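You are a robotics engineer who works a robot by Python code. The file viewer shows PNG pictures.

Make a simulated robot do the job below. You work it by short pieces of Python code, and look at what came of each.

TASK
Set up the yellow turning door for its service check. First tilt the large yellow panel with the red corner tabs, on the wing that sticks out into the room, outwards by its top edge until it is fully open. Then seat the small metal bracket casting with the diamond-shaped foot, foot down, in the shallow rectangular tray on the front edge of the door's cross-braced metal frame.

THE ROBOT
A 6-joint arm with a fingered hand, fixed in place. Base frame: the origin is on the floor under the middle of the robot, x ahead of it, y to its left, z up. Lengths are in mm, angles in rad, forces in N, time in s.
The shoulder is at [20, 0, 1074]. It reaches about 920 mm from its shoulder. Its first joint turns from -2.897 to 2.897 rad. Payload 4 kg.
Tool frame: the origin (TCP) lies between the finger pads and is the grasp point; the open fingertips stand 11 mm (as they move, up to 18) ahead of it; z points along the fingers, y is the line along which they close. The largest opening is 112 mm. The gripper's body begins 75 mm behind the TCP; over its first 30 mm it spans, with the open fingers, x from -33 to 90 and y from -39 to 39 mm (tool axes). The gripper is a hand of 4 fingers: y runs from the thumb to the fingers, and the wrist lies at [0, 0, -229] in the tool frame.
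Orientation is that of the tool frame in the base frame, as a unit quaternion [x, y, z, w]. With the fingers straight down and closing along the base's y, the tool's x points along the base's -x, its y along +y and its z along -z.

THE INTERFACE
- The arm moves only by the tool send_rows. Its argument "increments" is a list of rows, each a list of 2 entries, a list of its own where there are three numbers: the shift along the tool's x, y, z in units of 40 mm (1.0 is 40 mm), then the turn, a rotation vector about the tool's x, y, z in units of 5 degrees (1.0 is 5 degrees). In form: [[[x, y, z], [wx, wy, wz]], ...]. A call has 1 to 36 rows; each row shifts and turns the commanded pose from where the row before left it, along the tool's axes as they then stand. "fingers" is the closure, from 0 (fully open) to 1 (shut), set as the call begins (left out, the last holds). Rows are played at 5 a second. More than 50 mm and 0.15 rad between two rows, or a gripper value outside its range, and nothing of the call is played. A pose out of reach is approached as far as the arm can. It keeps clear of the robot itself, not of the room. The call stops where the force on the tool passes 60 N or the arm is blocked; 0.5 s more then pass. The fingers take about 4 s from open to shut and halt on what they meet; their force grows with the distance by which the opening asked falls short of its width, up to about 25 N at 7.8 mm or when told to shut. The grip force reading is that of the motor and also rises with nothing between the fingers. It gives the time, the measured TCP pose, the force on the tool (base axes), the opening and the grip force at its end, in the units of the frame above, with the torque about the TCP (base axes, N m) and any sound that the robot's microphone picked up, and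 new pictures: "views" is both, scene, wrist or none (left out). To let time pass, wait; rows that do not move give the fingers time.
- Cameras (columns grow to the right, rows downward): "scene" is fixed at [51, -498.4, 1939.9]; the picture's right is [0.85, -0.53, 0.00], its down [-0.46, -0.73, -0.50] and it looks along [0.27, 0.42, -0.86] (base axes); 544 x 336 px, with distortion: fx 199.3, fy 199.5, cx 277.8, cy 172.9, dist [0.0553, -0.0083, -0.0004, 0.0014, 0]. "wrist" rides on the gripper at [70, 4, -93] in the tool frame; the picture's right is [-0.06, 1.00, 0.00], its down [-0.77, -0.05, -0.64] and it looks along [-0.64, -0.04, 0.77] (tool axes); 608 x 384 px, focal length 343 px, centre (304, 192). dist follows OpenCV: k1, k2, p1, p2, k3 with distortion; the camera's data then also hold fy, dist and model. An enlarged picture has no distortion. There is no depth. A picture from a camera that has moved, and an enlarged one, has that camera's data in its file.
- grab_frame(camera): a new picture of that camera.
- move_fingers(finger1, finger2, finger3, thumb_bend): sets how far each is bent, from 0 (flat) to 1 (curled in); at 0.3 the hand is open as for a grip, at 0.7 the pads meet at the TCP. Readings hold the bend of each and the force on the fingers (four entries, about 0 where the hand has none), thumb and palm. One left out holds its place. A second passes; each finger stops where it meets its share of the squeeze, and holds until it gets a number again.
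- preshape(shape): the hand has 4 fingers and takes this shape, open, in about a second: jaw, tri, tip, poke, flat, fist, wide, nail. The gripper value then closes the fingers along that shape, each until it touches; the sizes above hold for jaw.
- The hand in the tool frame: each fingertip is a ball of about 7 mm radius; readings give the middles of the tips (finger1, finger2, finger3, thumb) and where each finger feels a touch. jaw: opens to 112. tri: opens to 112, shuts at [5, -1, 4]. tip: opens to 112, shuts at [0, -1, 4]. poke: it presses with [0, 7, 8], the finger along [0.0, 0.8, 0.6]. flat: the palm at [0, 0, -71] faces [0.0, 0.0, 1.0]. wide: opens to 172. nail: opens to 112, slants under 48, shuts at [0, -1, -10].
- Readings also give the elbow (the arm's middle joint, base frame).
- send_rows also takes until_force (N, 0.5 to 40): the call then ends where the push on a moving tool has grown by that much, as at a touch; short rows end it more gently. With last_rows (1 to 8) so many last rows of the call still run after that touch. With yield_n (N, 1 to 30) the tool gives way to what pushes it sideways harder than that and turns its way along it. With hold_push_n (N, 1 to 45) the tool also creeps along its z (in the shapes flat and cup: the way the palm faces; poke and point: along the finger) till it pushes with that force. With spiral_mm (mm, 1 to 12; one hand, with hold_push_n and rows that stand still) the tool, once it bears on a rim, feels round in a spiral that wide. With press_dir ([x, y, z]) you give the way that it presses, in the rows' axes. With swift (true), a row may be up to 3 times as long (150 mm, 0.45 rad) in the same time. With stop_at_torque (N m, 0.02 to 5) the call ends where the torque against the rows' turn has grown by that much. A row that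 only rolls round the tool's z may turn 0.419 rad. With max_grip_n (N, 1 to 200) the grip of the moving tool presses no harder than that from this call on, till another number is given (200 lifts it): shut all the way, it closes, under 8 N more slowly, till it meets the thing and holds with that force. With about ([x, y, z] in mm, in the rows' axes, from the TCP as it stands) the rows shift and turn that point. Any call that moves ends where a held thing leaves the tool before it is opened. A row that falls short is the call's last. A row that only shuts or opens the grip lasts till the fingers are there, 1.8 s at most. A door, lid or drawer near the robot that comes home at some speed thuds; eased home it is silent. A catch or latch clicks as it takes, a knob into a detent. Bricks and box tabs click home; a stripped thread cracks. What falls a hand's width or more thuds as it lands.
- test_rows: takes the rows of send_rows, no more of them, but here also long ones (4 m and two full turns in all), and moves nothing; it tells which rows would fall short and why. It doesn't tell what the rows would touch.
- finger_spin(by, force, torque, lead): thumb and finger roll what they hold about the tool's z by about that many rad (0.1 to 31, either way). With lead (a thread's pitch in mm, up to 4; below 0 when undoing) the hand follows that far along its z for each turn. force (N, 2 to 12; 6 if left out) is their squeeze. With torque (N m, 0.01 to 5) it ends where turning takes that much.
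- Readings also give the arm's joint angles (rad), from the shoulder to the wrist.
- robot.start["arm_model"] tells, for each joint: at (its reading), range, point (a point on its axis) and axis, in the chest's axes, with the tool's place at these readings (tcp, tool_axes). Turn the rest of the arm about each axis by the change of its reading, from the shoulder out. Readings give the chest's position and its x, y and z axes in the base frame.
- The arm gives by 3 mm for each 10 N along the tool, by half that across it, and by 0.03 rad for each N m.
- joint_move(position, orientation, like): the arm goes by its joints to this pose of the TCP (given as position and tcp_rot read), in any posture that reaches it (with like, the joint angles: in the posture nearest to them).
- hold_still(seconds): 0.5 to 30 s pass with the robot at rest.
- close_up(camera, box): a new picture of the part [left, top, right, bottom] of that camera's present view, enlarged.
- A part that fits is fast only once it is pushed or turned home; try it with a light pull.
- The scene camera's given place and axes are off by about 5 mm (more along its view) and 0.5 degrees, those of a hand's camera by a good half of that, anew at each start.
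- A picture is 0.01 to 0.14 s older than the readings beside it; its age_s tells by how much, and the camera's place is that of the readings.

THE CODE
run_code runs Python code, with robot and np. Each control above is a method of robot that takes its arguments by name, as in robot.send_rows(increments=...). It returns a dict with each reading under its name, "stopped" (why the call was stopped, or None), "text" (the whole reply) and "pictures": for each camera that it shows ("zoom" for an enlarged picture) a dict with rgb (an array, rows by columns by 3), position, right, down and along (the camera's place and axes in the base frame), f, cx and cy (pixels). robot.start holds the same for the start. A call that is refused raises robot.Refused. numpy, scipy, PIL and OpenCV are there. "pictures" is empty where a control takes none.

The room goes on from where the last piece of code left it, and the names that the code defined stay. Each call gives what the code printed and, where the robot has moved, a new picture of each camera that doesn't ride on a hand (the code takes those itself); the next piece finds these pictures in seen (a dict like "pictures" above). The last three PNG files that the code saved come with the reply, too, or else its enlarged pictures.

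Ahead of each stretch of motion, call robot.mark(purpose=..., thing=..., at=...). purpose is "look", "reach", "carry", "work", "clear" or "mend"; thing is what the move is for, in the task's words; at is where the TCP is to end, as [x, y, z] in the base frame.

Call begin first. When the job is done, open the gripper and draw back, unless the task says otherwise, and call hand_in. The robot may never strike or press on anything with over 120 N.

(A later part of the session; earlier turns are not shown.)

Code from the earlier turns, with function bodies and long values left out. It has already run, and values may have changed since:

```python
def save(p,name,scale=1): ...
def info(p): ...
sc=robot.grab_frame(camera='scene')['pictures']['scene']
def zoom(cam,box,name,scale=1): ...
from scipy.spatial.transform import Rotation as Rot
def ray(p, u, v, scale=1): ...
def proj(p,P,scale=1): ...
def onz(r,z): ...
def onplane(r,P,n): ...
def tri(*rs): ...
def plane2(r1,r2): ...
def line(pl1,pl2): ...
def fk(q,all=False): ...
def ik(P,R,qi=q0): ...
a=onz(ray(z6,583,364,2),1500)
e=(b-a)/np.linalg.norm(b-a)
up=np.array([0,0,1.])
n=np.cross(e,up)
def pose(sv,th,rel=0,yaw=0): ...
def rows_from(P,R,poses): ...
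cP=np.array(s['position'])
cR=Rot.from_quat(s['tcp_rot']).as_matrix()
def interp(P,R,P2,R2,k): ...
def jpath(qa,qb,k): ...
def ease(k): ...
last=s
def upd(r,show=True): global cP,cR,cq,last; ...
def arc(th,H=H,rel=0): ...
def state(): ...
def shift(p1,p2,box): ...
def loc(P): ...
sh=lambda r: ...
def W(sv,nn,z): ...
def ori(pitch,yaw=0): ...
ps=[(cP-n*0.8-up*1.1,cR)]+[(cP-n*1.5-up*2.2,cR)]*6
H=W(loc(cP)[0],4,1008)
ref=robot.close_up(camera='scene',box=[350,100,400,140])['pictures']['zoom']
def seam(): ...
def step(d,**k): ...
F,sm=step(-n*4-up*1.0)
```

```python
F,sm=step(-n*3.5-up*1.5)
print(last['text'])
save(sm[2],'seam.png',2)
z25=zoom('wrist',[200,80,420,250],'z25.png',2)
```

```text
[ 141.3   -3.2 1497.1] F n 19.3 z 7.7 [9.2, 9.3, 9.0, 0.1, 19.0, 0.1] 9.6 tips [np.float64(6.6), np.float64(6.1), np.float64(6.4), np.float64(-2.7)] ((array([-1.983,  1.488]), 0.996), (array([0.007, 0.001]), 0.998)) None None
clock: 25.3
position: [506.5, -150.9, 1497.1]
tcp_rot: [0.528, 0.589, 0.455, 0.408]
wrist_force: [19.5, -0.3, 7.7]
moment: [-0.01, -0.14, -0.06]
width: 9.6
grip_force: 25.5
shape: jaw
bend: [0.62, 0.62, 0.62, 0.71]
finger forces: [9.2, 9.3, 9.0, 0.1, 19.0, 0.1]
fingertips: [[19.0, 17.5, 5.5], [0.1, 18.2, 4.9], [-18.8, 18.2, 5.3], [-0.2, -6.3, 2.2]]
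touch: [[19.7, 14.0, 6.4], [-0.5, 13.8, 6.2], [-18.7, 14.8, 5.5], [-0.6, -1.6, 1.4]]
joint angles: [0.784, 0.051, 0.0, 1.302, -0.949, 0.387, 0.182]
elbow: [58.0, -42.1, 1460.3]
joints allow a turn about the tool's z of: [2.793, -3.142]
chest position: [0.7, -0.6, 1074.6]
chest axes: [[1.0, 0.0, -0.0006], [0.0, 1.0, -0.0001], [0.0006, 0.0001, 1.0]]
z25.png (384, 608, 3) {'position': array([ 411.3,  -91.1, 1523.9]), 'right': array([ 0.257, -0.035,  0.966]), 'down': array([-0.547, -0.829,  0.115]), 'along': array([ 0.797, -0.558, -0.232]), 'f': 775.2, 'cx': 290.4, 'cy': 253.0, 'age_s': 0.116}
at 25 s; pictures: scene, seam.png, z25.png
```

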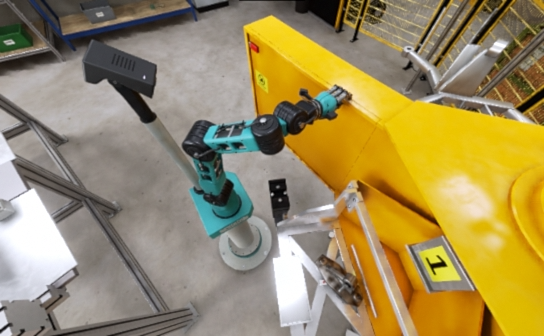

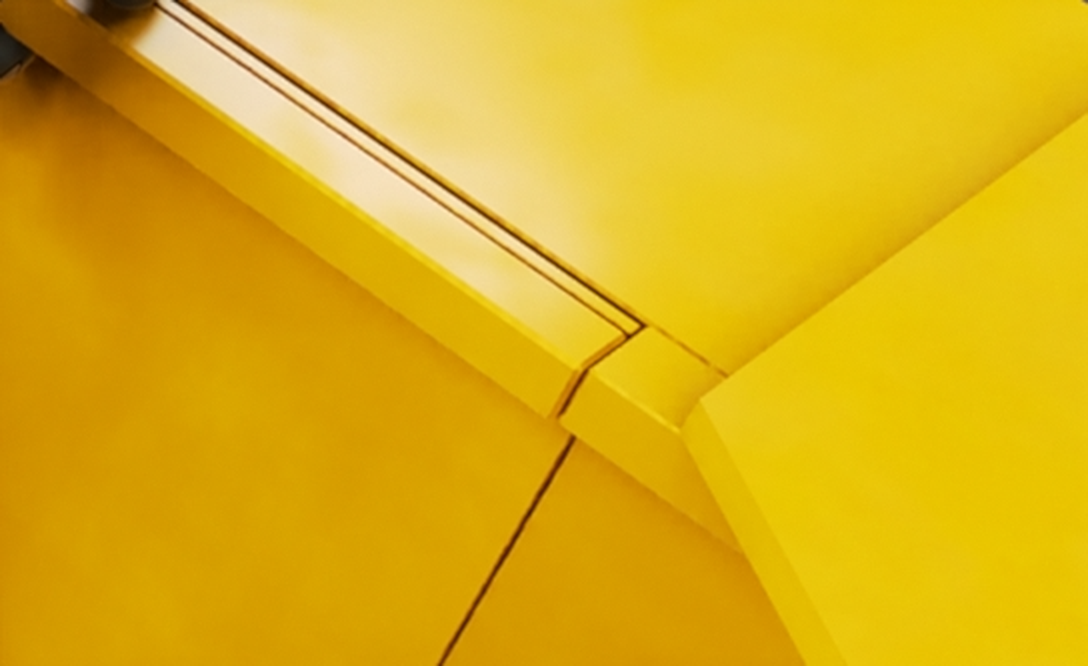

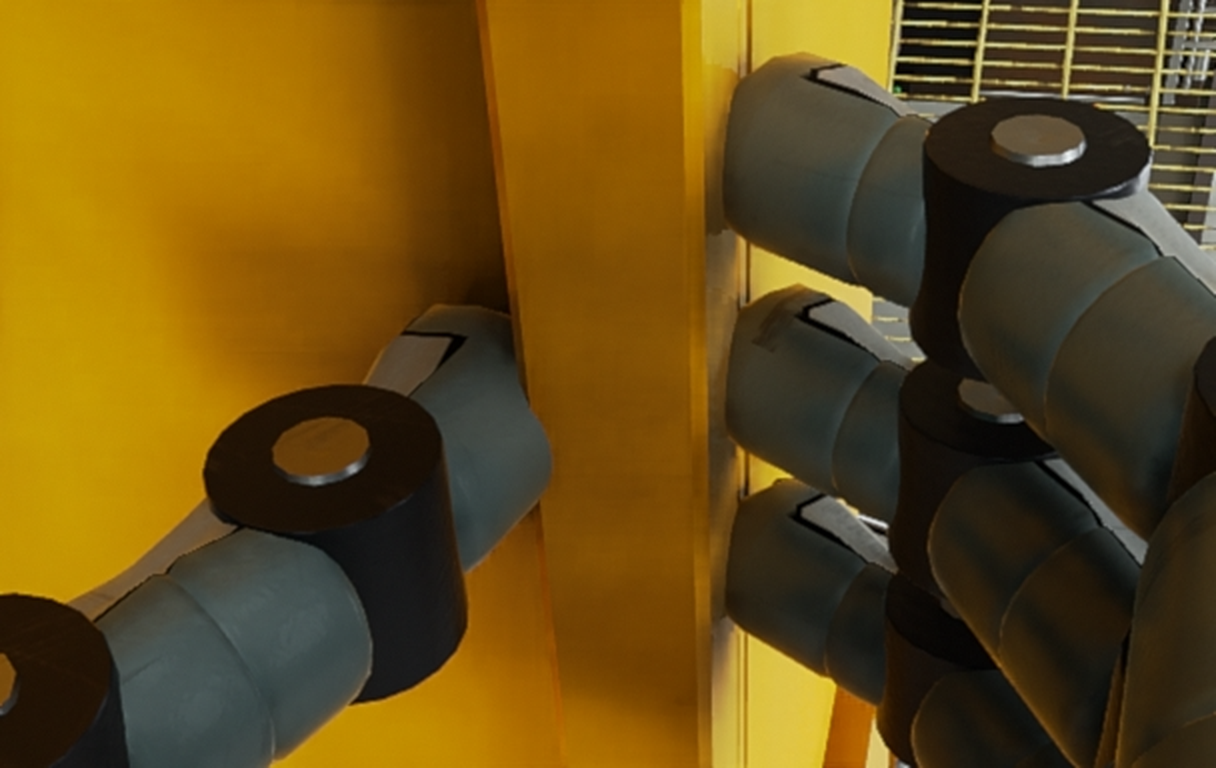

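```python
F,sm=step(-n*3)
print(last['text'])
save(sm[2],'seam.png',2)
z25=zoom('wrist',[200,80,420,250],'z25.png',2)
```

```text
[ 140.6  -15.6 1496. ] F n -3.8 z 3.8 [9.6, 9.9, 9.3, 0.0, 24.4, 0.0] 10.1 tips [np.float64(-7.2), np.float64(-6.4), np.float64(-7.7), np.float64(-14.9)] (None, None) None None
clock: 25.9
position: [494.3, -153.0, 1496.0]
tcp_rot: [0.527, 0.589, 0.455, 0.409]
wrist_force: [-3.8, 0.2, 3.8]
moment: [0.05, -0.26, -0.01]
width: 10.1
grip_force: 24.8
shape: jaw
bend: [0.63, 0.62, 0.63, 0.71]
finger forces: [9.6, 9.9, 9.3, 0.0, 24.4, 0.0]
fingertips: [[18.9, 16.7, 4.2], [0.2, 16.9, 5.1], [-19.2, 17.3, 3.7], [0.0, -7.2, 2.5]]
touch: [[19.8, 13.2, 4.7], [0.4, 13.1, 5.4], [-19.2, 12.9, 5.0], [-0.2, -2.8, 1.0]]
joint angles: [0.817, 0.033, 0.0, 1.325, -0.981, 0.377, 0.18]
elbow: [54.3, -36.7, 1460.6]
joints allow a turn about the tool's z of: [2.793, -3.142]
chest position: [0.2, -0.2, 1074.6]
chest axes: [[1.0, 0.0, 0.0003], [0.0, 1.0, 0.0], [-0.0003, 0.0, 1.0]]
z25.png (384, 608, 3) {'position': array([ 401.1,  -92.4, 1525. ]), 'right': array([ 0.255, -0.037,  0.966]), 'down': array([-0.548, -0.829,  0.113]), 'along': array([ 0.797, -0.558, -0.231]), 'f': 775.2, 'cx': 290.4, 'cy': 253.0, 'age_s': 0.116}
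at 26 s; pictures: scene, seam.png, z25.png
```

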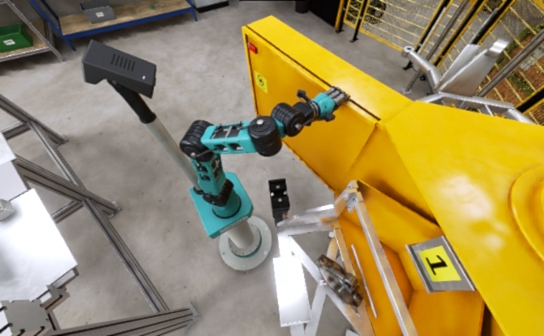

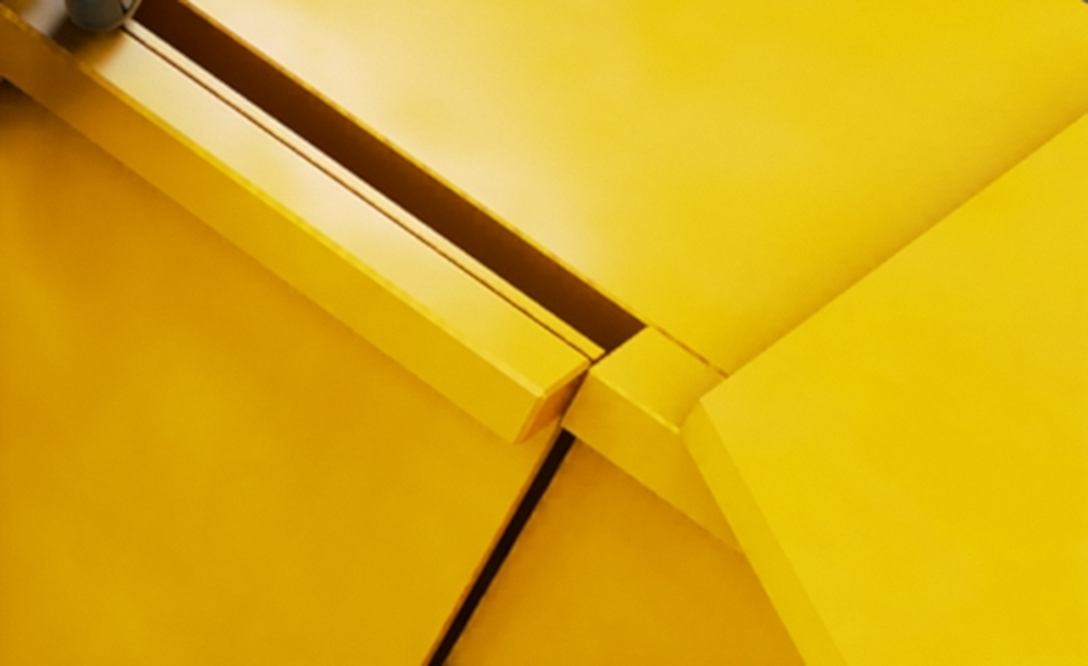

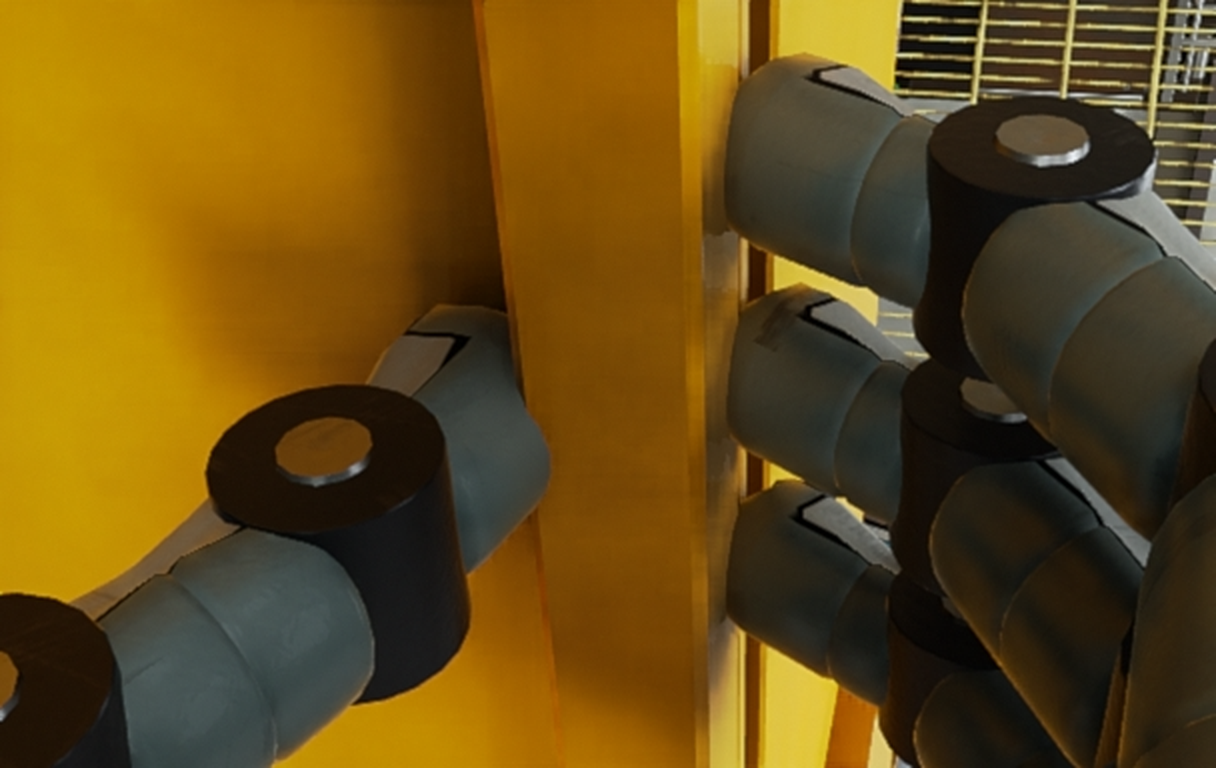

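```python
th0=np.degrees(13.5/492)
# re-base the arc on the present grip
Rb=Rot.from_rotvec(e*np.radians(th0)).as_matrix()
G0=H+Rb@(cP-H);R0=Rb@cR
q=cq
for t in range(2,22,2):
    q,err=ik(*arc(t),q);print(t,q.round(2),round(err,1))
ps=[arc(t) for t in (1.9,2.4,3.1,3.9,4.8,5.7,6.6,7.4,8)]
ps=[(P+up*min(1,(i+1)/4)*1.0,R) for i,(P,R) in enumerate(ps)]
upd(robot.send_rows(increments=rows_from(cP,cR,ps),until_force=18)); state()
z25=zoom('wrist',[200,80,420,250],'z25.png',2)
z26=zoom('scene',[310,70,440,200],'z26.png',2)
z27=zoom('scene',[245,105,285,135],'z27.png',2)
```

```text
2 [ 0.83  0.02  0.    1.35 -0.99  0.36  0.17] 0.0
4 [ 0.89 -0.02  0.    1.43 -1.03  0.3   0.14] 0.0
6 [ 0.95 -0.05  0.    1.5  -1.08  0.23  0.11] 0.0
8 [ 1.02 -0.08  0.    1.57 -1.14  0.18  0.07] 0.0
10 [ 1.09 -0.1   0.    1.63 -1.21  0.12  0.04] 0.0
12 [ 1.17 -0.12  0.    1.7  -1.28  0.07 -0.01] 0.0
14 [ 1.25 -0.14  0.    1.76 -1.36  0.02 -0.05] 0.0
16 [ 1.33 -0.15  0.    1.83 -1.44 -0.01 -0.11] 0.0
18 [ 1.37 -0.17  0.    1.9  -1.47 -0.05 -0.16] 8.9
20 [ 1.39 -0.19  0.    1.96 -1.47 -0.08 -0.2 ] 22.8
clock: 28.7
position: [439.2, -160.0, 1490.3]
tcp_rot: [0.505, 0.563, 0.487, 0.436]
wrist_force: [-9.7, -1.6, -0.7]
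moment: [0.03, -0.22, 0.02]
width: 10.6
grip_force: 25.5
shape: jaw
bend: [0.64, 0.63, 0.64, 0.69]
finger forces: [8.1, 8.3, 8.3, 0.1, 26.7, 0.0]
fingertips: [[18.2, 15.1, 3.9], [-0.4, 16.1, 5.0], [-19.2, 16.5, 4.1], [-0.2, -8.1, 3.4]]
touch: [[19.7, 11.9, 5.8], [-0.3, 10.9, 6.1], [-18.7, 12.3, 4.8], [0.0, -4.2, 1.1]]
joint angles: [1.026, -0.079, 0.0, 1.56, -1.148, 0.183, 0.082]
elbow: [26.2, -6.8, 1467.1]
joints allow a turn about the tool's z of: [2.793, -2.967]
chest position: [0.2, -0.3, 1074.6]
chest axes: [[1.0, 0.0, 0.0004], [0.0, 1.0, 0.0001], [-0.0004, -0.0001, 1.0]]
theta 8.13 dr -0.3 de -1.6  F tan 9.8 rad 0.7 e -0.5
z25.png (384, 608, 3) {'position': array([ 343. ,  -99.3, 1508.5]), 'right': array([ 0.151, -0.049,  0.987]), 'down': array([-0.556, -0.83 ,  0.043]), 'along': array([ 0.818, -0.555, -0.153]), 'f': 775.2, 'cx': 290.4, 'cy': 253.0, 'age_s': 0.126}
z26.png (333, 544, 3) {'position': array([  51. , -498.4, 1939.9]), 'right': array([ 0.847, -0.532,  0.   ]), 'down': array([-0.46 , -0.733, -0.502]), 'along': array([ 0.267,  0.425, -0.865]), 'f': 517.4, 'cx': 27.4, 'cy': 262.6, 'age_s': 0.102}
z27.png (333, 544, 3) {'position': array([  51. , -498.4, 1939.9]), 'right': array([ 0.847, -0.532,  0.   ]), 'down': array([-0.46 , -0.733, -0.502]), 'along': array([ 0.267,  0.425, -0.865]), 'f': 2237.7, 'cx': 414.9, 'cy': 756.4, 'age_s': 0.102}
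at 29 s; pictures: scene, z25.png, z26.png, z27.png
```

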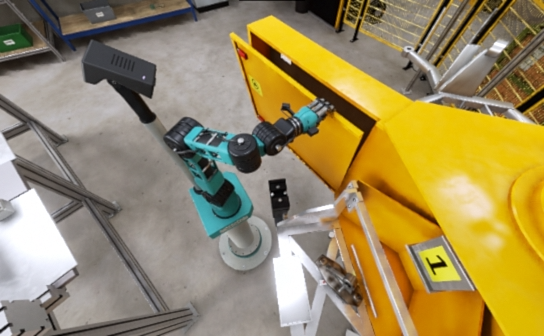

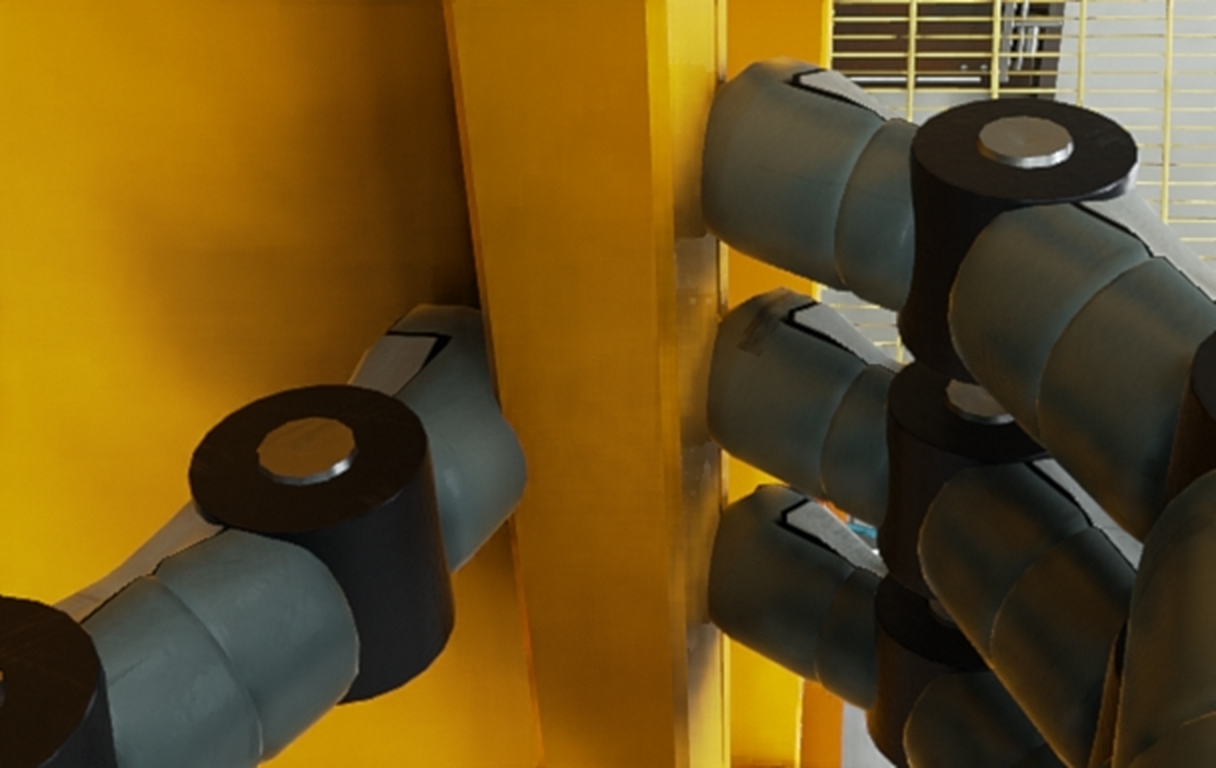

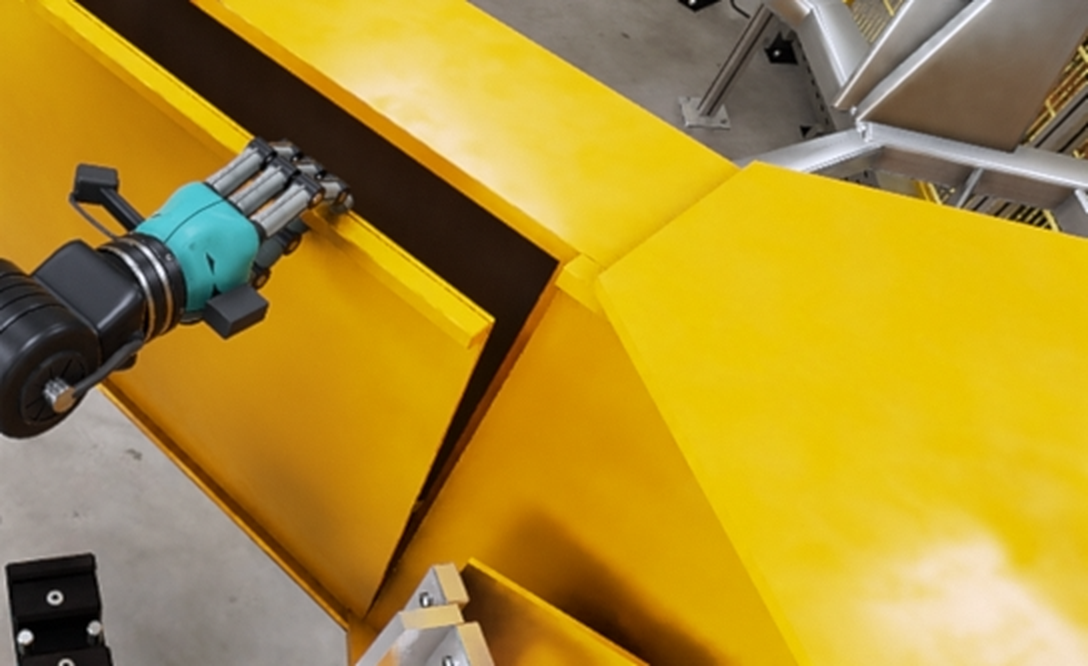

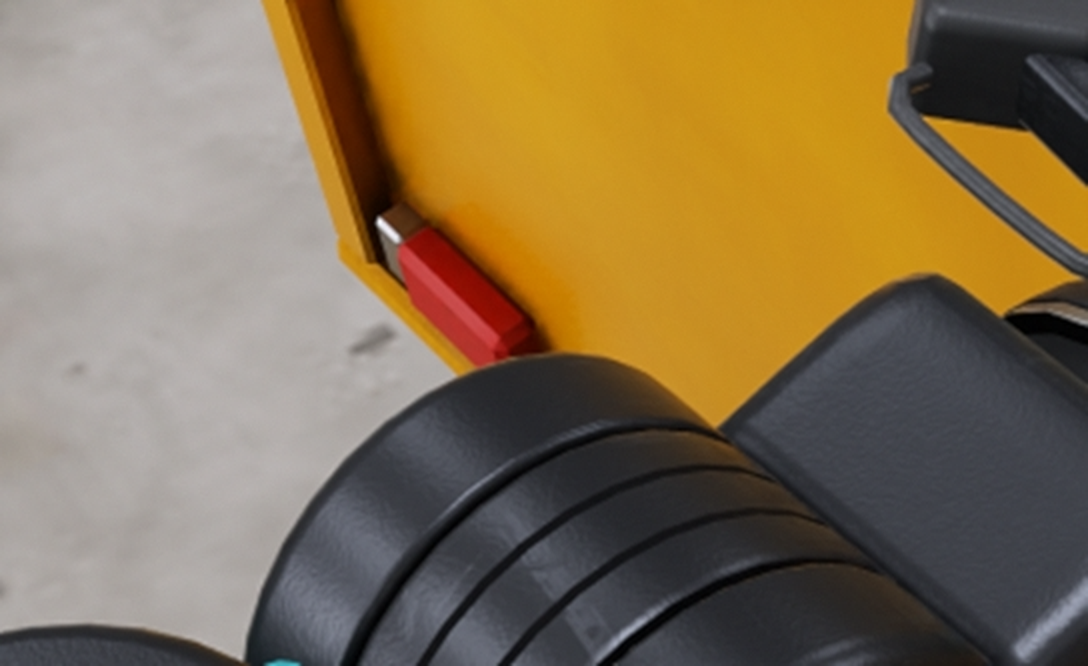

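```python
TH=np.array([0,-4,3.])  # pivot near the thumb
def arc2(th,yaw=0,rel=0):
    Rr=Rot.from_rotvec(-e*np.radians(th)).as_matrix()
    Rl=Rot.from_rotvec(e*np.radians(rel)).as_matrix()@Rot.from_rotvec(up*np.radians(yaw)).as_matrix()@R0
    G=G0+R0@TH-Rl@TH
    return H+Rr@(G-H),Rr@Rl
for th in (16,20,25,30,35,40,45):
    o=[]
    for rel in (0,10,20,40,60):
        ok=None
        for yaw in range(0,-61,-2):
            q,err=ik(*arc2(th,yaw,rel),cq)
            if err<0.5 and abs(q[4])<1.42: ok=yaw;break
        o.append((rel,ok))
    print(th,o)
```

```text
16 [(0, -2), (10, -2), (20, -2), (40, -12), (60, -8)]
20 [(0, -10), (10, -10), (20, -8), (40, -12), (60, -18)]
25 [(0, -24), (10, -24), (20, -22), (40, -18), (60, -22)]
30 [(0, -44), (10, -44), (20, None), (40, -30), (60, -22)]
35 [(0, -40), (10, -40), (20, -40), (40, -42), (60, -34)]
40 [(0, -58), (10, -44), (20, -38), (40, -38), (60, -40)]
45 [(0, None), (10, None), (20, -56), (40, -38), (60, -40)]
at 29 s; pictures: none, as the robot has not moved
```

```python
ths=[8.4,8.9]+list(np.arange(9.5,16.1,0.65))
ps=[arc2(t,-max(0,(t-12)/4*3)) for t in ths]
robot.mark(purpose='work',thing='large yellow panel',at=ps[-1][0].round().tolist())
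Pc,Rc=arc2(8.13)
upd(robot.send_rows(increments=rows_from(Pc,Rc,ps),until_force=14)); state()
z25=zoom('wrist',[200,80,420,250],'z25.png',2)
z26=zoom('scene',[310,70,440,200],'z26.png',2)
```

```text
clock: 31.8
position: [371.7, -168.1, 1476.6]
tcp_rot: [0.493, 0.517, 0.514, 0.474]
wrist_force: [-17.0, 2.0, -4.9]
moment: [0.03, 0.01, 0.15]
width: 11.6
grip_force: 25.5
shape: jaw
bend: [0.66, 0.65, 0.65, 0.68]
finger forces: [8.1, 7.0, 6.7, 0.0, 40.7, 0.1]
fingertips: [[18.9, 14.7, 3.0], [0.3, 14.1, 4.2], [-19.2, 14.2, 3.9], [-0.2, -9.6, 3.4]]
touch: [[18.6, 10.0, 4.5], [0.2, 9.5, 4.8], [-18.5, 10.2, 4.4], [1.0, -8.0, 4.6]]
joint angles: [1.325, -0.182, 0.0, 1.836, -1.388, 0.007, -0.065]
elbow: [11.0, 32.5, 1464.0]
joints allow a turn about the tool's z of: [2.967, -2.793]
chest position: [0.0, -0.2, 1074.6]
chest axes: [[1.0, 0.0, 0.0006], [0.0, 1.0, 0.0], [-0.0006, 0.0, 1.0]]
theta 16.26 dr 1.6 de -2.0  F tan 17.4 rad -0.0 e 3.9
z25.png (384, 608, 3) {'position': array([ 276.4, -103. , 1482.2]), 'right': array([ 0.028, -0.08 ,  0.996]), 'down': array([-0.593, -0.804, -0.048]), 'along': array([ 0.805, -0.589, -0.07 ]), 'f': 775.2, 'cx': 290.4, 'cy': 253.0, 'age_s': 0.11}
z26.png (333, 544, 3) {'position': array([  51. , -498.4, 1939.9]), 'right': array([ 0.847, -0.532,  0.   ]), 'down': array([-0.46 , -0.733, -0.502]), 'along': array([ 0.267,  0.425, -0.865]), 'f': 517.4, 'cx': 27.4, 'cy': 262.6, 'age_s': 0.119}
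at 32 s; pictures: scene, z25.png, z26.png
```

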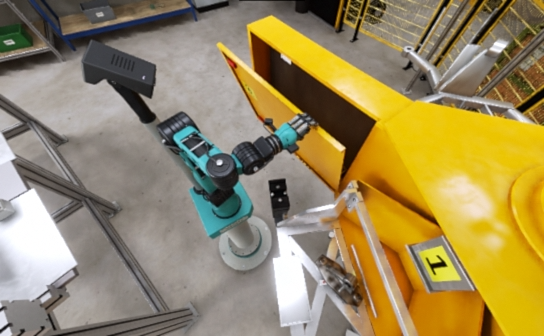

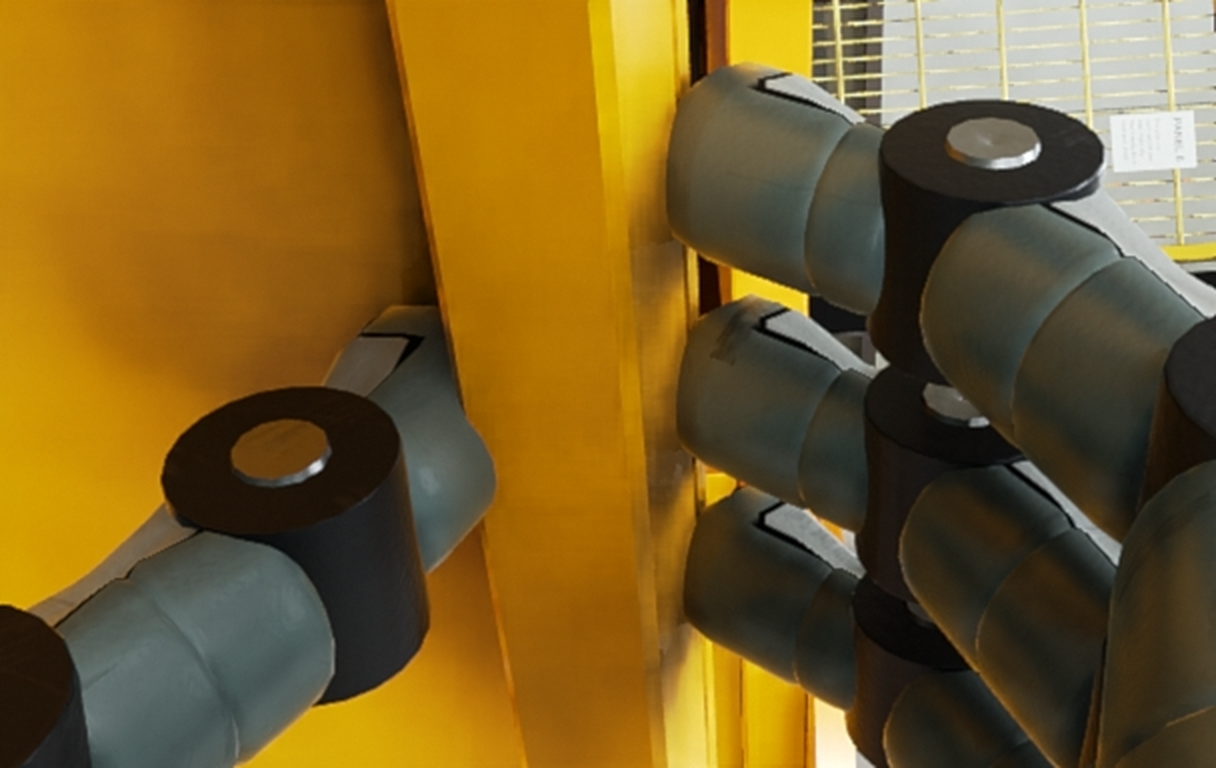

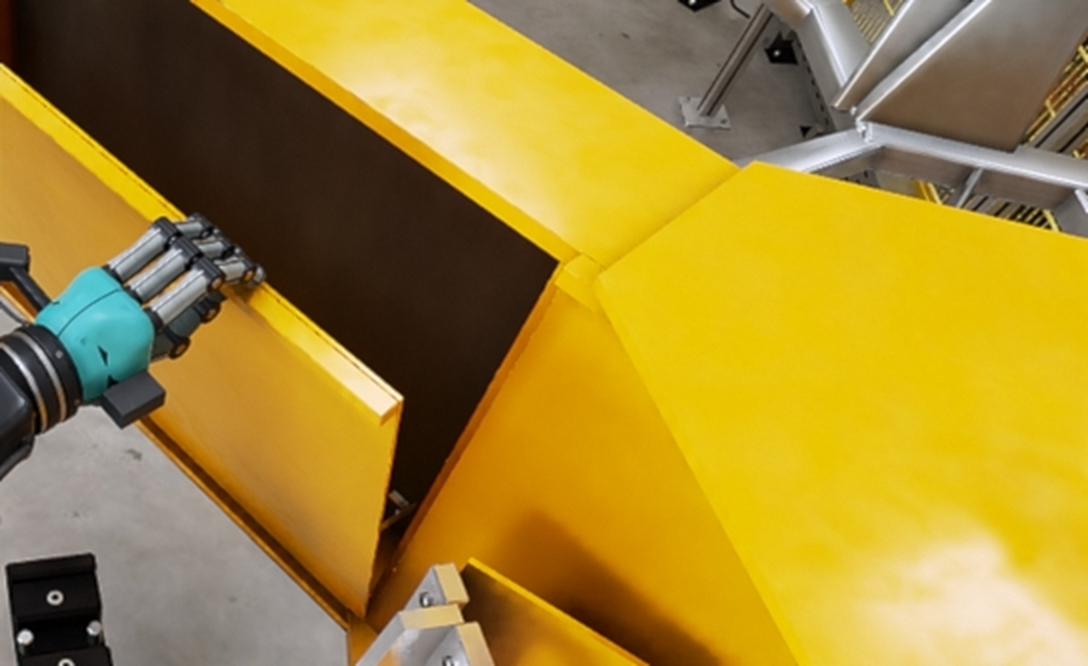

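```python
r_=ray(z26,398,510,2);c=proj(sc,r_[0]+r_[1]*900);print(c)
z28=zoom('scene',[int(c[0])-14,int(c[1])-10,int(c[0])+14,int(c[1])+14],'z28.png',2)
z29=zoom('scene',[210,20,300,100],'z29.png',2)
```

```text
[344.29  169.852]
z28.png (333, 544, 3) {'position': array([  51. , -498.4, 1939.9]), 'right': array([ 0.847, -0.532,  0.   ]), 'down': array([-0.46 , -0.733, -0.502]), 'along': array([ 0.267,  0.425, -0.865]), 'f': 2787.7, 'cx': -646.4, 'cy': 192.6, 'age_s': 0.119}
z29.png (333, 544, 3) {'position': array([  51. , -498.4, 1939.9]), 'right': array([ 0.847, -0.532,  0.   ]), 'down': array([-0.46 , -0.733, -0.502]), 'along': array([ 0.267,  0.425, -0.865]), 'f': 867.0, 'cx': 370.0, 'cy': 645.7, 'age_s': 0.119}
at 32 s; pictures: z28.png, z29.png
```

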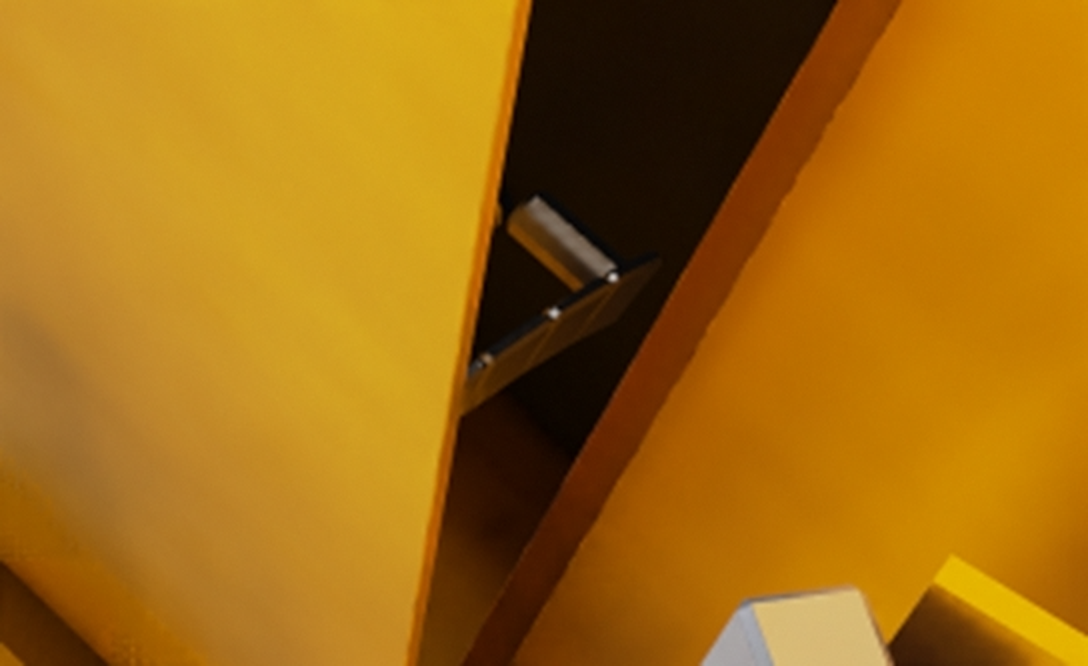

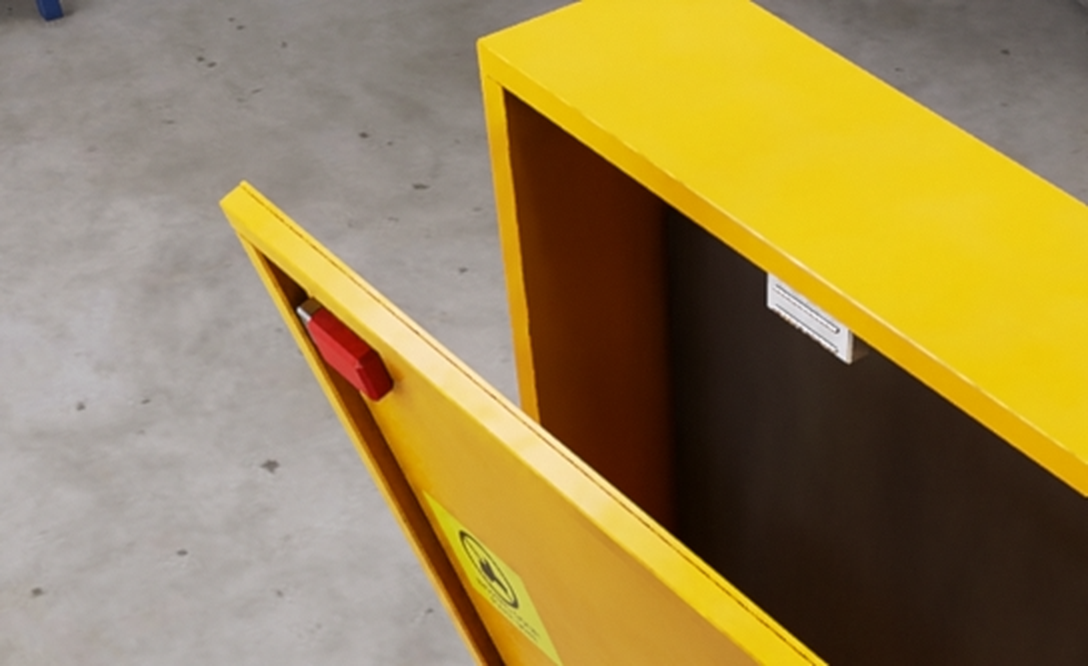

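```python
ths=list(np.arange(16.35,22.1,0.35))
yw=lambda t:-3-(t-16)*2.1
ps=[arc2(t,yw(t)) for t in ths]
Pc,Rc=arc2(16,-3)
rows=rows_from(Pc,Rc,ps);print(robot.test_rows(increments=rows)['text'])
robot.mark(purpose='work',thing='large yellow panel',at=arc2(20,yw(20))[0].round().tolist())
upd(robot.send_rows(increments=rows,until_force=15)); state()
z25=zoom('wrist',[200,80,420,250],'z25.png',2)
z28b=zoom('scene',[330,159,358,183],'z28b.png',2)
```

```text
every row is in reach
fingertips at the last pose, as now bent (base frame): [[334.0, -154.0, 1477.0], [332.0, -173.0, 1475.0], [329.0, -192.0, 1473.0], [333.0, -171.0, 1451.0]]
clock: 35.6
position: [322.8, -172.1, 1457.1]
tcp_rot: [0.537, 0.421, 0.505, 0.528]
wrist_force: [-21.9, -0.1, -6.7]
moment: [-0.06, 0.26, 0.3]
width: 11.7
grip_force: 25.3
shape: jaw
bend: [0.66, 0.66, 0.66, 0.68]
finger forces: [8.7, 6.8, 5.7, 0.1, 53.4, 0.0]
fingertips: [[19.7, 13.3, 3.6], [0.0, 12.8, 4.6], [-18.5, 13.1, 3.4], [-0.4, -10.8, 2.8]]
touch: [[18.9, 9.2, 4.2], [-0.2, 8.3, 5.5], [-18.8, 8.9, 4.6], [2.0, -10.3, 7.0]]
joint angles: [1.564, -0.347, 0.0, 2.126, -1.438, -0.098, -0.108]
elbow: [19.9, 97.9, 1454.7]
joints allow a turn about the tool's z of: [2.967, -2.793]
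chest position: [-0.2, -0.2, 1074.6]
chest axes: [[1.0, 0.0, 0.0007], [0.0, 1.0, 0.0], [-0.0007, 0.0, 1.0]]
theta 22.44 dr 0.1 de -0.4  F tan 22.7 rad 2.1 e 2.4
z25.png (384, 608, 3) {'position': array([ 241.9,  -89. , 1462.3]), 'right': array([-0.091, -0.15 ,  0.985]), 'down': array([-0.733, -0.659, -0.168]), 'along': array([ 0.674, -0.737, -0.05 ]), 'f': 775.2, 'cx': 290.4, 'cy': 253.0, 'age_s': 0.128}
z28b.png (333, 544, 3) {'position': array([  51. , -498.4, 1939.9]), 'right': array([ 0.847, -0.532,  0.   ]), 'down': array([-0.46 , -0.733, -0.502]), 'along': array([ 0.267,  0.425, -0.865]), 'f': 2787.7, 'cx': -646.4, 'cy': 192.6, 'age_s': 0.103}
at 36 s; pictures: scene, z25.png, z28b.png
```

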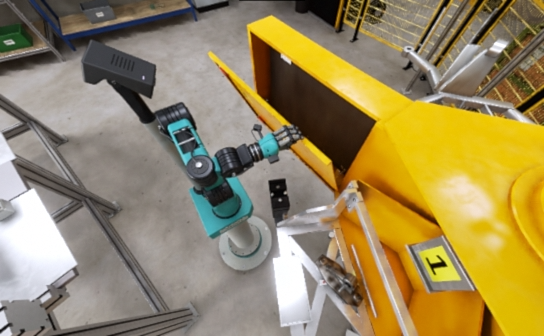

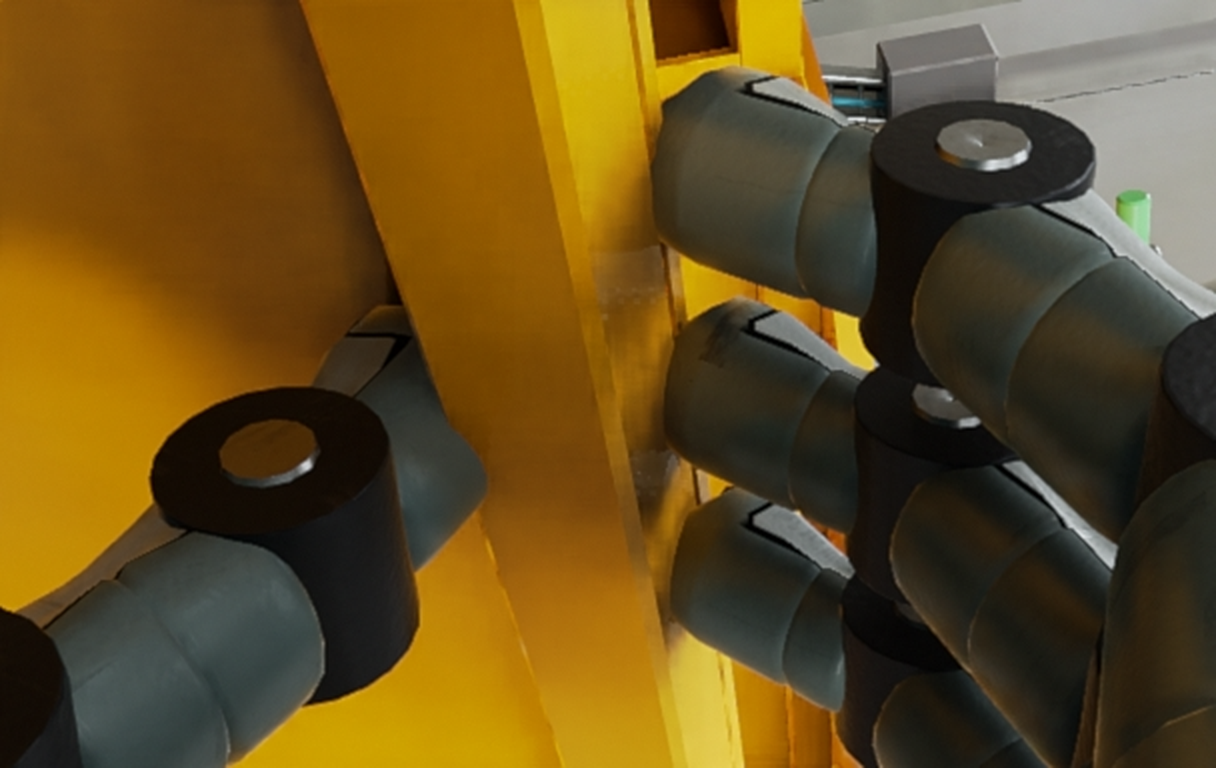

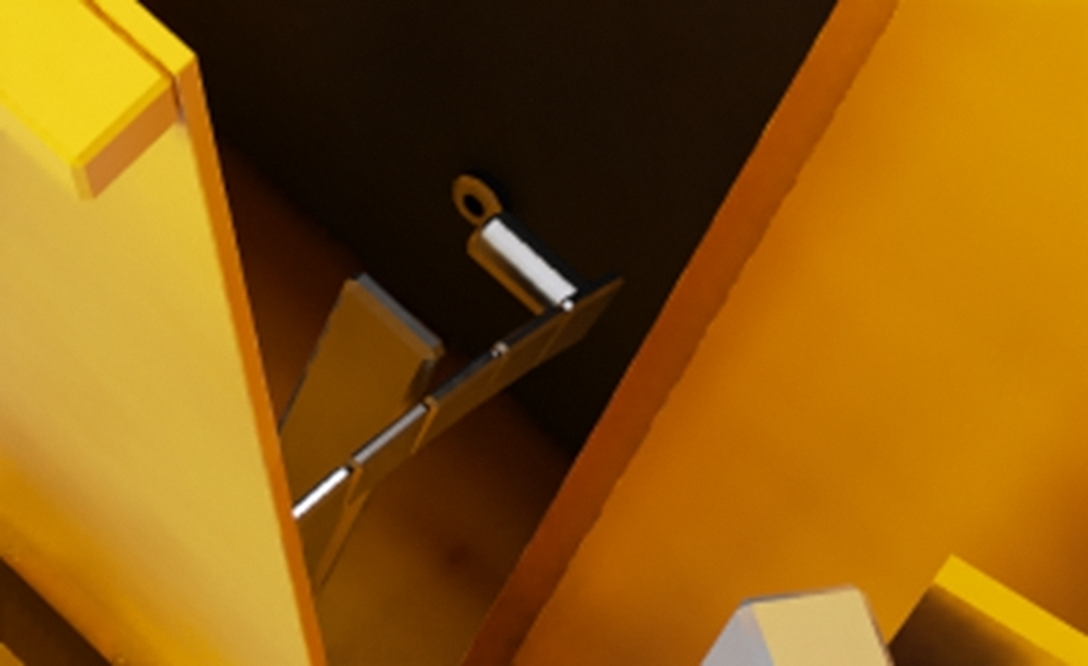

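```python
def rotray(r,dth):
    Rr=Rot.from_rotvec(-e*np.radians(dth)).as_matrix();return H+Rr@(r[0]-H),Rr@r[1]
for u1,u2 in (((613,277),(567,305)),((662,259),(623,279)),((552,314),(499,350)),((486,360),(430,402)),((535,196),(497,216))):
    P,er=tri(rotray(ray(z28,*u1,2),6.18),ray(z28b,*u2,2));v=P-H
    print(loc(P),er,'r',np.hypot(v@n,v[2]).round(1),'ang',np.degrees(np.arctan2(-v@n,v[2])).round(1))
for sv0 in (30,40,50,60):
    print('sv',sv0)
    for nm,uv in dict(pin=(558,308),end=(623,279),j1=(567,305),j2=(499,350),j3=(430,402),j4=(352,466),post_b=(443,348),post_f=(430,360)).items():
        P=onplane(ray(z28b,*uv,2),a+(sv0+(3 if nm[0]=='p' else 0))*e,e);v=P-H
        print('  ',nm,loc(P).round(1),np.hypot(v@n,v[2]).round(1),np.degrees(np.arctan2(-v@n,v[2])).round(1))
```

```text
[  28.112   47.446 1139.687] [0.1, 0.1] r 138.7 ang -18.3
[  27.106   63.056 1133.284] [0.0, 0.0] r 138.5 ang -25.2
[  28.309   29.321 1143.756] [0.0, 0.0] r 138.1 ang -10.6
[  28.957   13.706 1142.615] [0.1, 0.1] r 135.0 ang -4.1
[  50.157   58.843 1128.866] [0.2, 0.2] r 132.7 ang -24.4
sv 30
   pin [  33.    59.  1120.2] 125.0 -26.1
   end [  30.    72.2 1120. ] 131.2 -31.3
   j1 [  30.    53.3 1131.1] 132.6 -21.8
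   j2 [  30.    34.3 1136.3] 131.8 -13.3
   j3 [  30.    16.8 1137.8] 130.4 -5.6
   j4 [  30.    -1.5 1136.5] 128.6 2.5
   post_b [  33.    18.6 1149.6] 142.3 -5.9
   post_f [  33.    15.8 1148.6] 141.1 -4.8
sv 40
   pin [  43.    88.9 1076. ] 108.8 -51.3
   end [  40.   103.3 1075.1] 119.9 -56.0
   j1 [  40.    83.4 1086.7] 111.8 -45.2
   j2 [  40.    63.3 1092.2] 103.0 -35.2
   j3 [  40.    44.9 1093.8] 95.0 -25.5
   j4 [  40.    25.6 1092.4] 87.1 -14.3
   post_b [  43.    46.3 1106.9] 107.6 -23.2
   post_f [  43.    43.4 1105.9] 105.5 -21.9
sv 50
   pin [  53.   118.8 1031.8] 117.2 -78.3
   end [  50.   134.5 1030.1] 132.3 -80.4
   j1 [  50.   113.5 1042.3] 114.7 -72.6
   j2 [  50.    92.3 1048.1] 97.0 -65.6
   j3 [  50.    73.  1049.8] 80.6 -58.8
   j4 [  50.    52.6 1048.3] 63.2 -50.3
   post_b [  53.    74.  1064.3] 89.8 -51.2
   post_f [  53.    71.  1063.2] 86.8 -50.5
sv 60
   pin [ 63.  148.7 987.5] 146.1 -98.0
   end [ 60.  165.6 985.1] 163.2 -98.1
   j1 [ 60.  143.5 998. ] 139.9 -94.1
   j2 [  60.   121.4 1004. ] 117.5 -91.9
   j3 [  60.   101.1 1005.8] 97.1 -91.3
   j4 [  60.    79.7 1004.2] 75.8 -92.8
   post_b [  63.   101.8 1021.6] 98.7 -82.1
   post_f [  63.    98.6 1020.5] 95.4 -82.5
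at 36 s; pictures: none, as the robot has not moved
```

```python
def ikbest(P,R,seeds):
    best=None
    for sd in seeds:
        q,err=ik(P,R,sd)
        if err<0.5: return q,err
        if best is None or err<best[1]: best=(q,err)
    return best
for rel in (0,10):
  print('rel',rel)
  for th in (25,28,31,33,35,37):
    o=[]
    for yaw in range(-20,-71,-5):
        q,err=ikbest(*arc2(th,yaw,rel),[cq,np.array([1.,-.6,0,2.4,0,-.3,0])])
        if err<0.5: o.append('%d:(%.2f %.2f %.2f %.2f)'%(yaw,q[0],q[1],q[3],q[4]))
    print(th,' '.join(o))
z30=zoom('scene',[235,112,315,172],'z30.png',2)
```

```text
rel 0
25 -25:(1.66 -0.47 2.26 -1.38) -30:(1.55 -0.54 2.26 -1.18) -35:(1.24 -0.60 2.26 -0.77) -40:(0.45 -0.63 2.24 0.11) -45:(-0.24 -0.59 2.22 0.88) -50:(-0.49 -0.53 2.18 1.21) -55:(-0.58 -0.47 2.13 1.38)
28 -35:(1.84 -0.60 2.36 -1.39) -40:(1.44 -0.67 2.33 -0.89) -45:(-0.41 -0.66 2.31 1.06) -50:(-0.70 -0.59 2.28 1.43)
31 -20:(-1.12 -1.12 2.45 1.31) -25:(-1.06 -1.04 2.46 1.36) -30:(-1.00 -0.95 2.47 1.39) -35:(-0.90 -0.87 2.46 1.39) -40:(-0.71 -0.79 2.44 1.29) -45:(0.71 -0.73 2.39 -0.07) -50:(1.96 -0.79 2.38 -1.24) -55:(2.13 -0.85 2.35 -1.33) -60:(2.22 -0.91 2.30 -1.34) -65:(2.28 -0.96 2.25 -1.35) -70:(2.33 -0.99 2.19 -1.35)
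33 -20:(-1.04 -1.16 2.51 1.23) -25:(-0.97 -1.07 2.52 1.26) -30:(-0.87 -0.99 2.53 1.27) -35:(-0.74 -0.90 2.52 1.24) -40:(-0.49 -0.83 2.50 1.08) -45:(0.20 -0.77 2.45 0.45) -50:(1.38 -0.78 2.43 -0.66) -55:(1.86 -0.84 2.41 -1.06) -60:(2.05 -0.90 2.37 -1.17) -65:(2.16 -0.95 2.32 -1.22) -70:(2.24 -0.99 2.26 -1.25)
35 -20:(-0.97 -1.21 2.56 1.16) -40:(-0.38 -0.87 2.55 0.98) -45:(0.09 -0.81 2.51 0.57) -50:(0.88 -0.80 2.48 -0.16) -55:(1.52 -0.84 2.46 -0.73) -60:(1.84 -0.89 2.43 -0.97) -65:(2.02 -0.94 2.38 -1.07) -70:(2.13 -0.98 2.33 -1.13)
37 -50:(0.60 -0.83 2.53 0.14) -55:(1.19 -0.84 2.51 -0.39) -60:(1.60 -0.88 2.48 -0.73) -65:(1.85 -0.93 2.44 -0.90) -70:(2.01 -0.97 2.39 -1.00)
rel 10
25 -25:(1.67 -0.48 2.11 -1.35) -30:(1.55 -0.54 2.12 -1.15) -35:(1.22 -0.59 2.13 -0.75) -40:(0.43 -0.62 2.13 0.13) -45:(-0.24 -0.58 2.10 0.88) -50:(-0.48 -0.52 2.07 1.21) -55:(-0.57 -0.45 2.02 1.37)
28 -35:(1.87 -0.60 2.22 -1.39) -40:(1.46 -0.66 2.22 -0.90) -45:(-0.39 -0.65 2.20 1.03) -50:(-0.68 -0.58 2.16 1.40)
31 -20:(-1.08 -1.07 2.30 1.30) -25:(-1.02 -1.00 2.32 1.33) -30:(-0.96 -0.93 2.33 1.35) -35:(-0.86 -0.86 2.32 1.34) -40:(-0.68 -0.79 2.31 1.24) -45:(0.54 -0.73 2.29 0.09) -50:(1.95 -0.78 2.27 -1.23) -55:(2.14 -0.83 2.24 -1.35) -60:(2.23 -0.89 2.20 -1.38) -65:(2.30 -0.93 2.16 -1.39) -70:(2.36 -0.97 2.11 -1.40)
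33 -20:(-1.00 -1.12 2.37 1.21) -25:(-0.93 -1.05 2.38 1.23) -30:(-0.84 -0.98 2.39 1.22) -35:(-0.71 -0.90 2.39 1.18) -40:(-0.49 -0.83 2.38 1.04) -45:(0.11 -0.77 2.35 0.53) -50:(1.33 -0.78 2.33 -0.61) -55:(1.86 -0.83 2.31 -1.06) -60:(2.06 -0.88 2.28 -1.20) -65:(2.18 -0.93 2.24 -1.26) -70:(2.27 -0.97 2.19 -1.29)
35 -20:(-0.93 -1.17 2.42 1.14) -25:(-0.85 -1.10 2.44 1.14) -30:(-0.74 -1.02 2.45 1.13) -35:(-0.61 -0.95 2.45 1.08) -40:(-0.39 -0.88 2.44 0.95) -45:(0.02 -0.82 2.41 0.62) -50:(0.80 -0.80 2.39 -0.08) -55:(1.50 -0.83 2.37 -0.71) -60:(1.85 -0.87 2.34 -0.98) -65:(2.04 -0.92 2.30 -1.10) -70:(2.16 -0.96 2.26 -1.17)
37 -20:(-0.87 -1.22 2.48 1.08) -25:(-0.78 -1.15 2.50 1.08) -30:(-0.67 -1.07 2.51 1.06) -35:(-0.53 -1.00 2.51 1.01) -40:(-0.33 -0.93 2.49 0.89) -45:(-0.01 -0.87 2.47 0.65) -50:(0.51 -0.83 2.45 0.20) -55:(1.15 -0.84 2.42 -0.35) -60:(1.60 -0.87 2.40 -0.73) -65:(1.86 -0.92 2.37 -0.92) -70:(2.03 -0.96 2.32 -1.03)
z30.png (333, 544, 3) {'position': array([  51. , -498.4, 1939.9]), 'right': array([ 0.847, -0.532,  0.   ]), 'down': array([-0.46 , -0.733, -0.502]), 'along': array([ 0.267,  0.425, -0.865]), 'f': 1112.8, 'cx': 287.6, 'cy': 337.7, 'age_s': 0.103}
at 36 s; pictures: z30.png
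```

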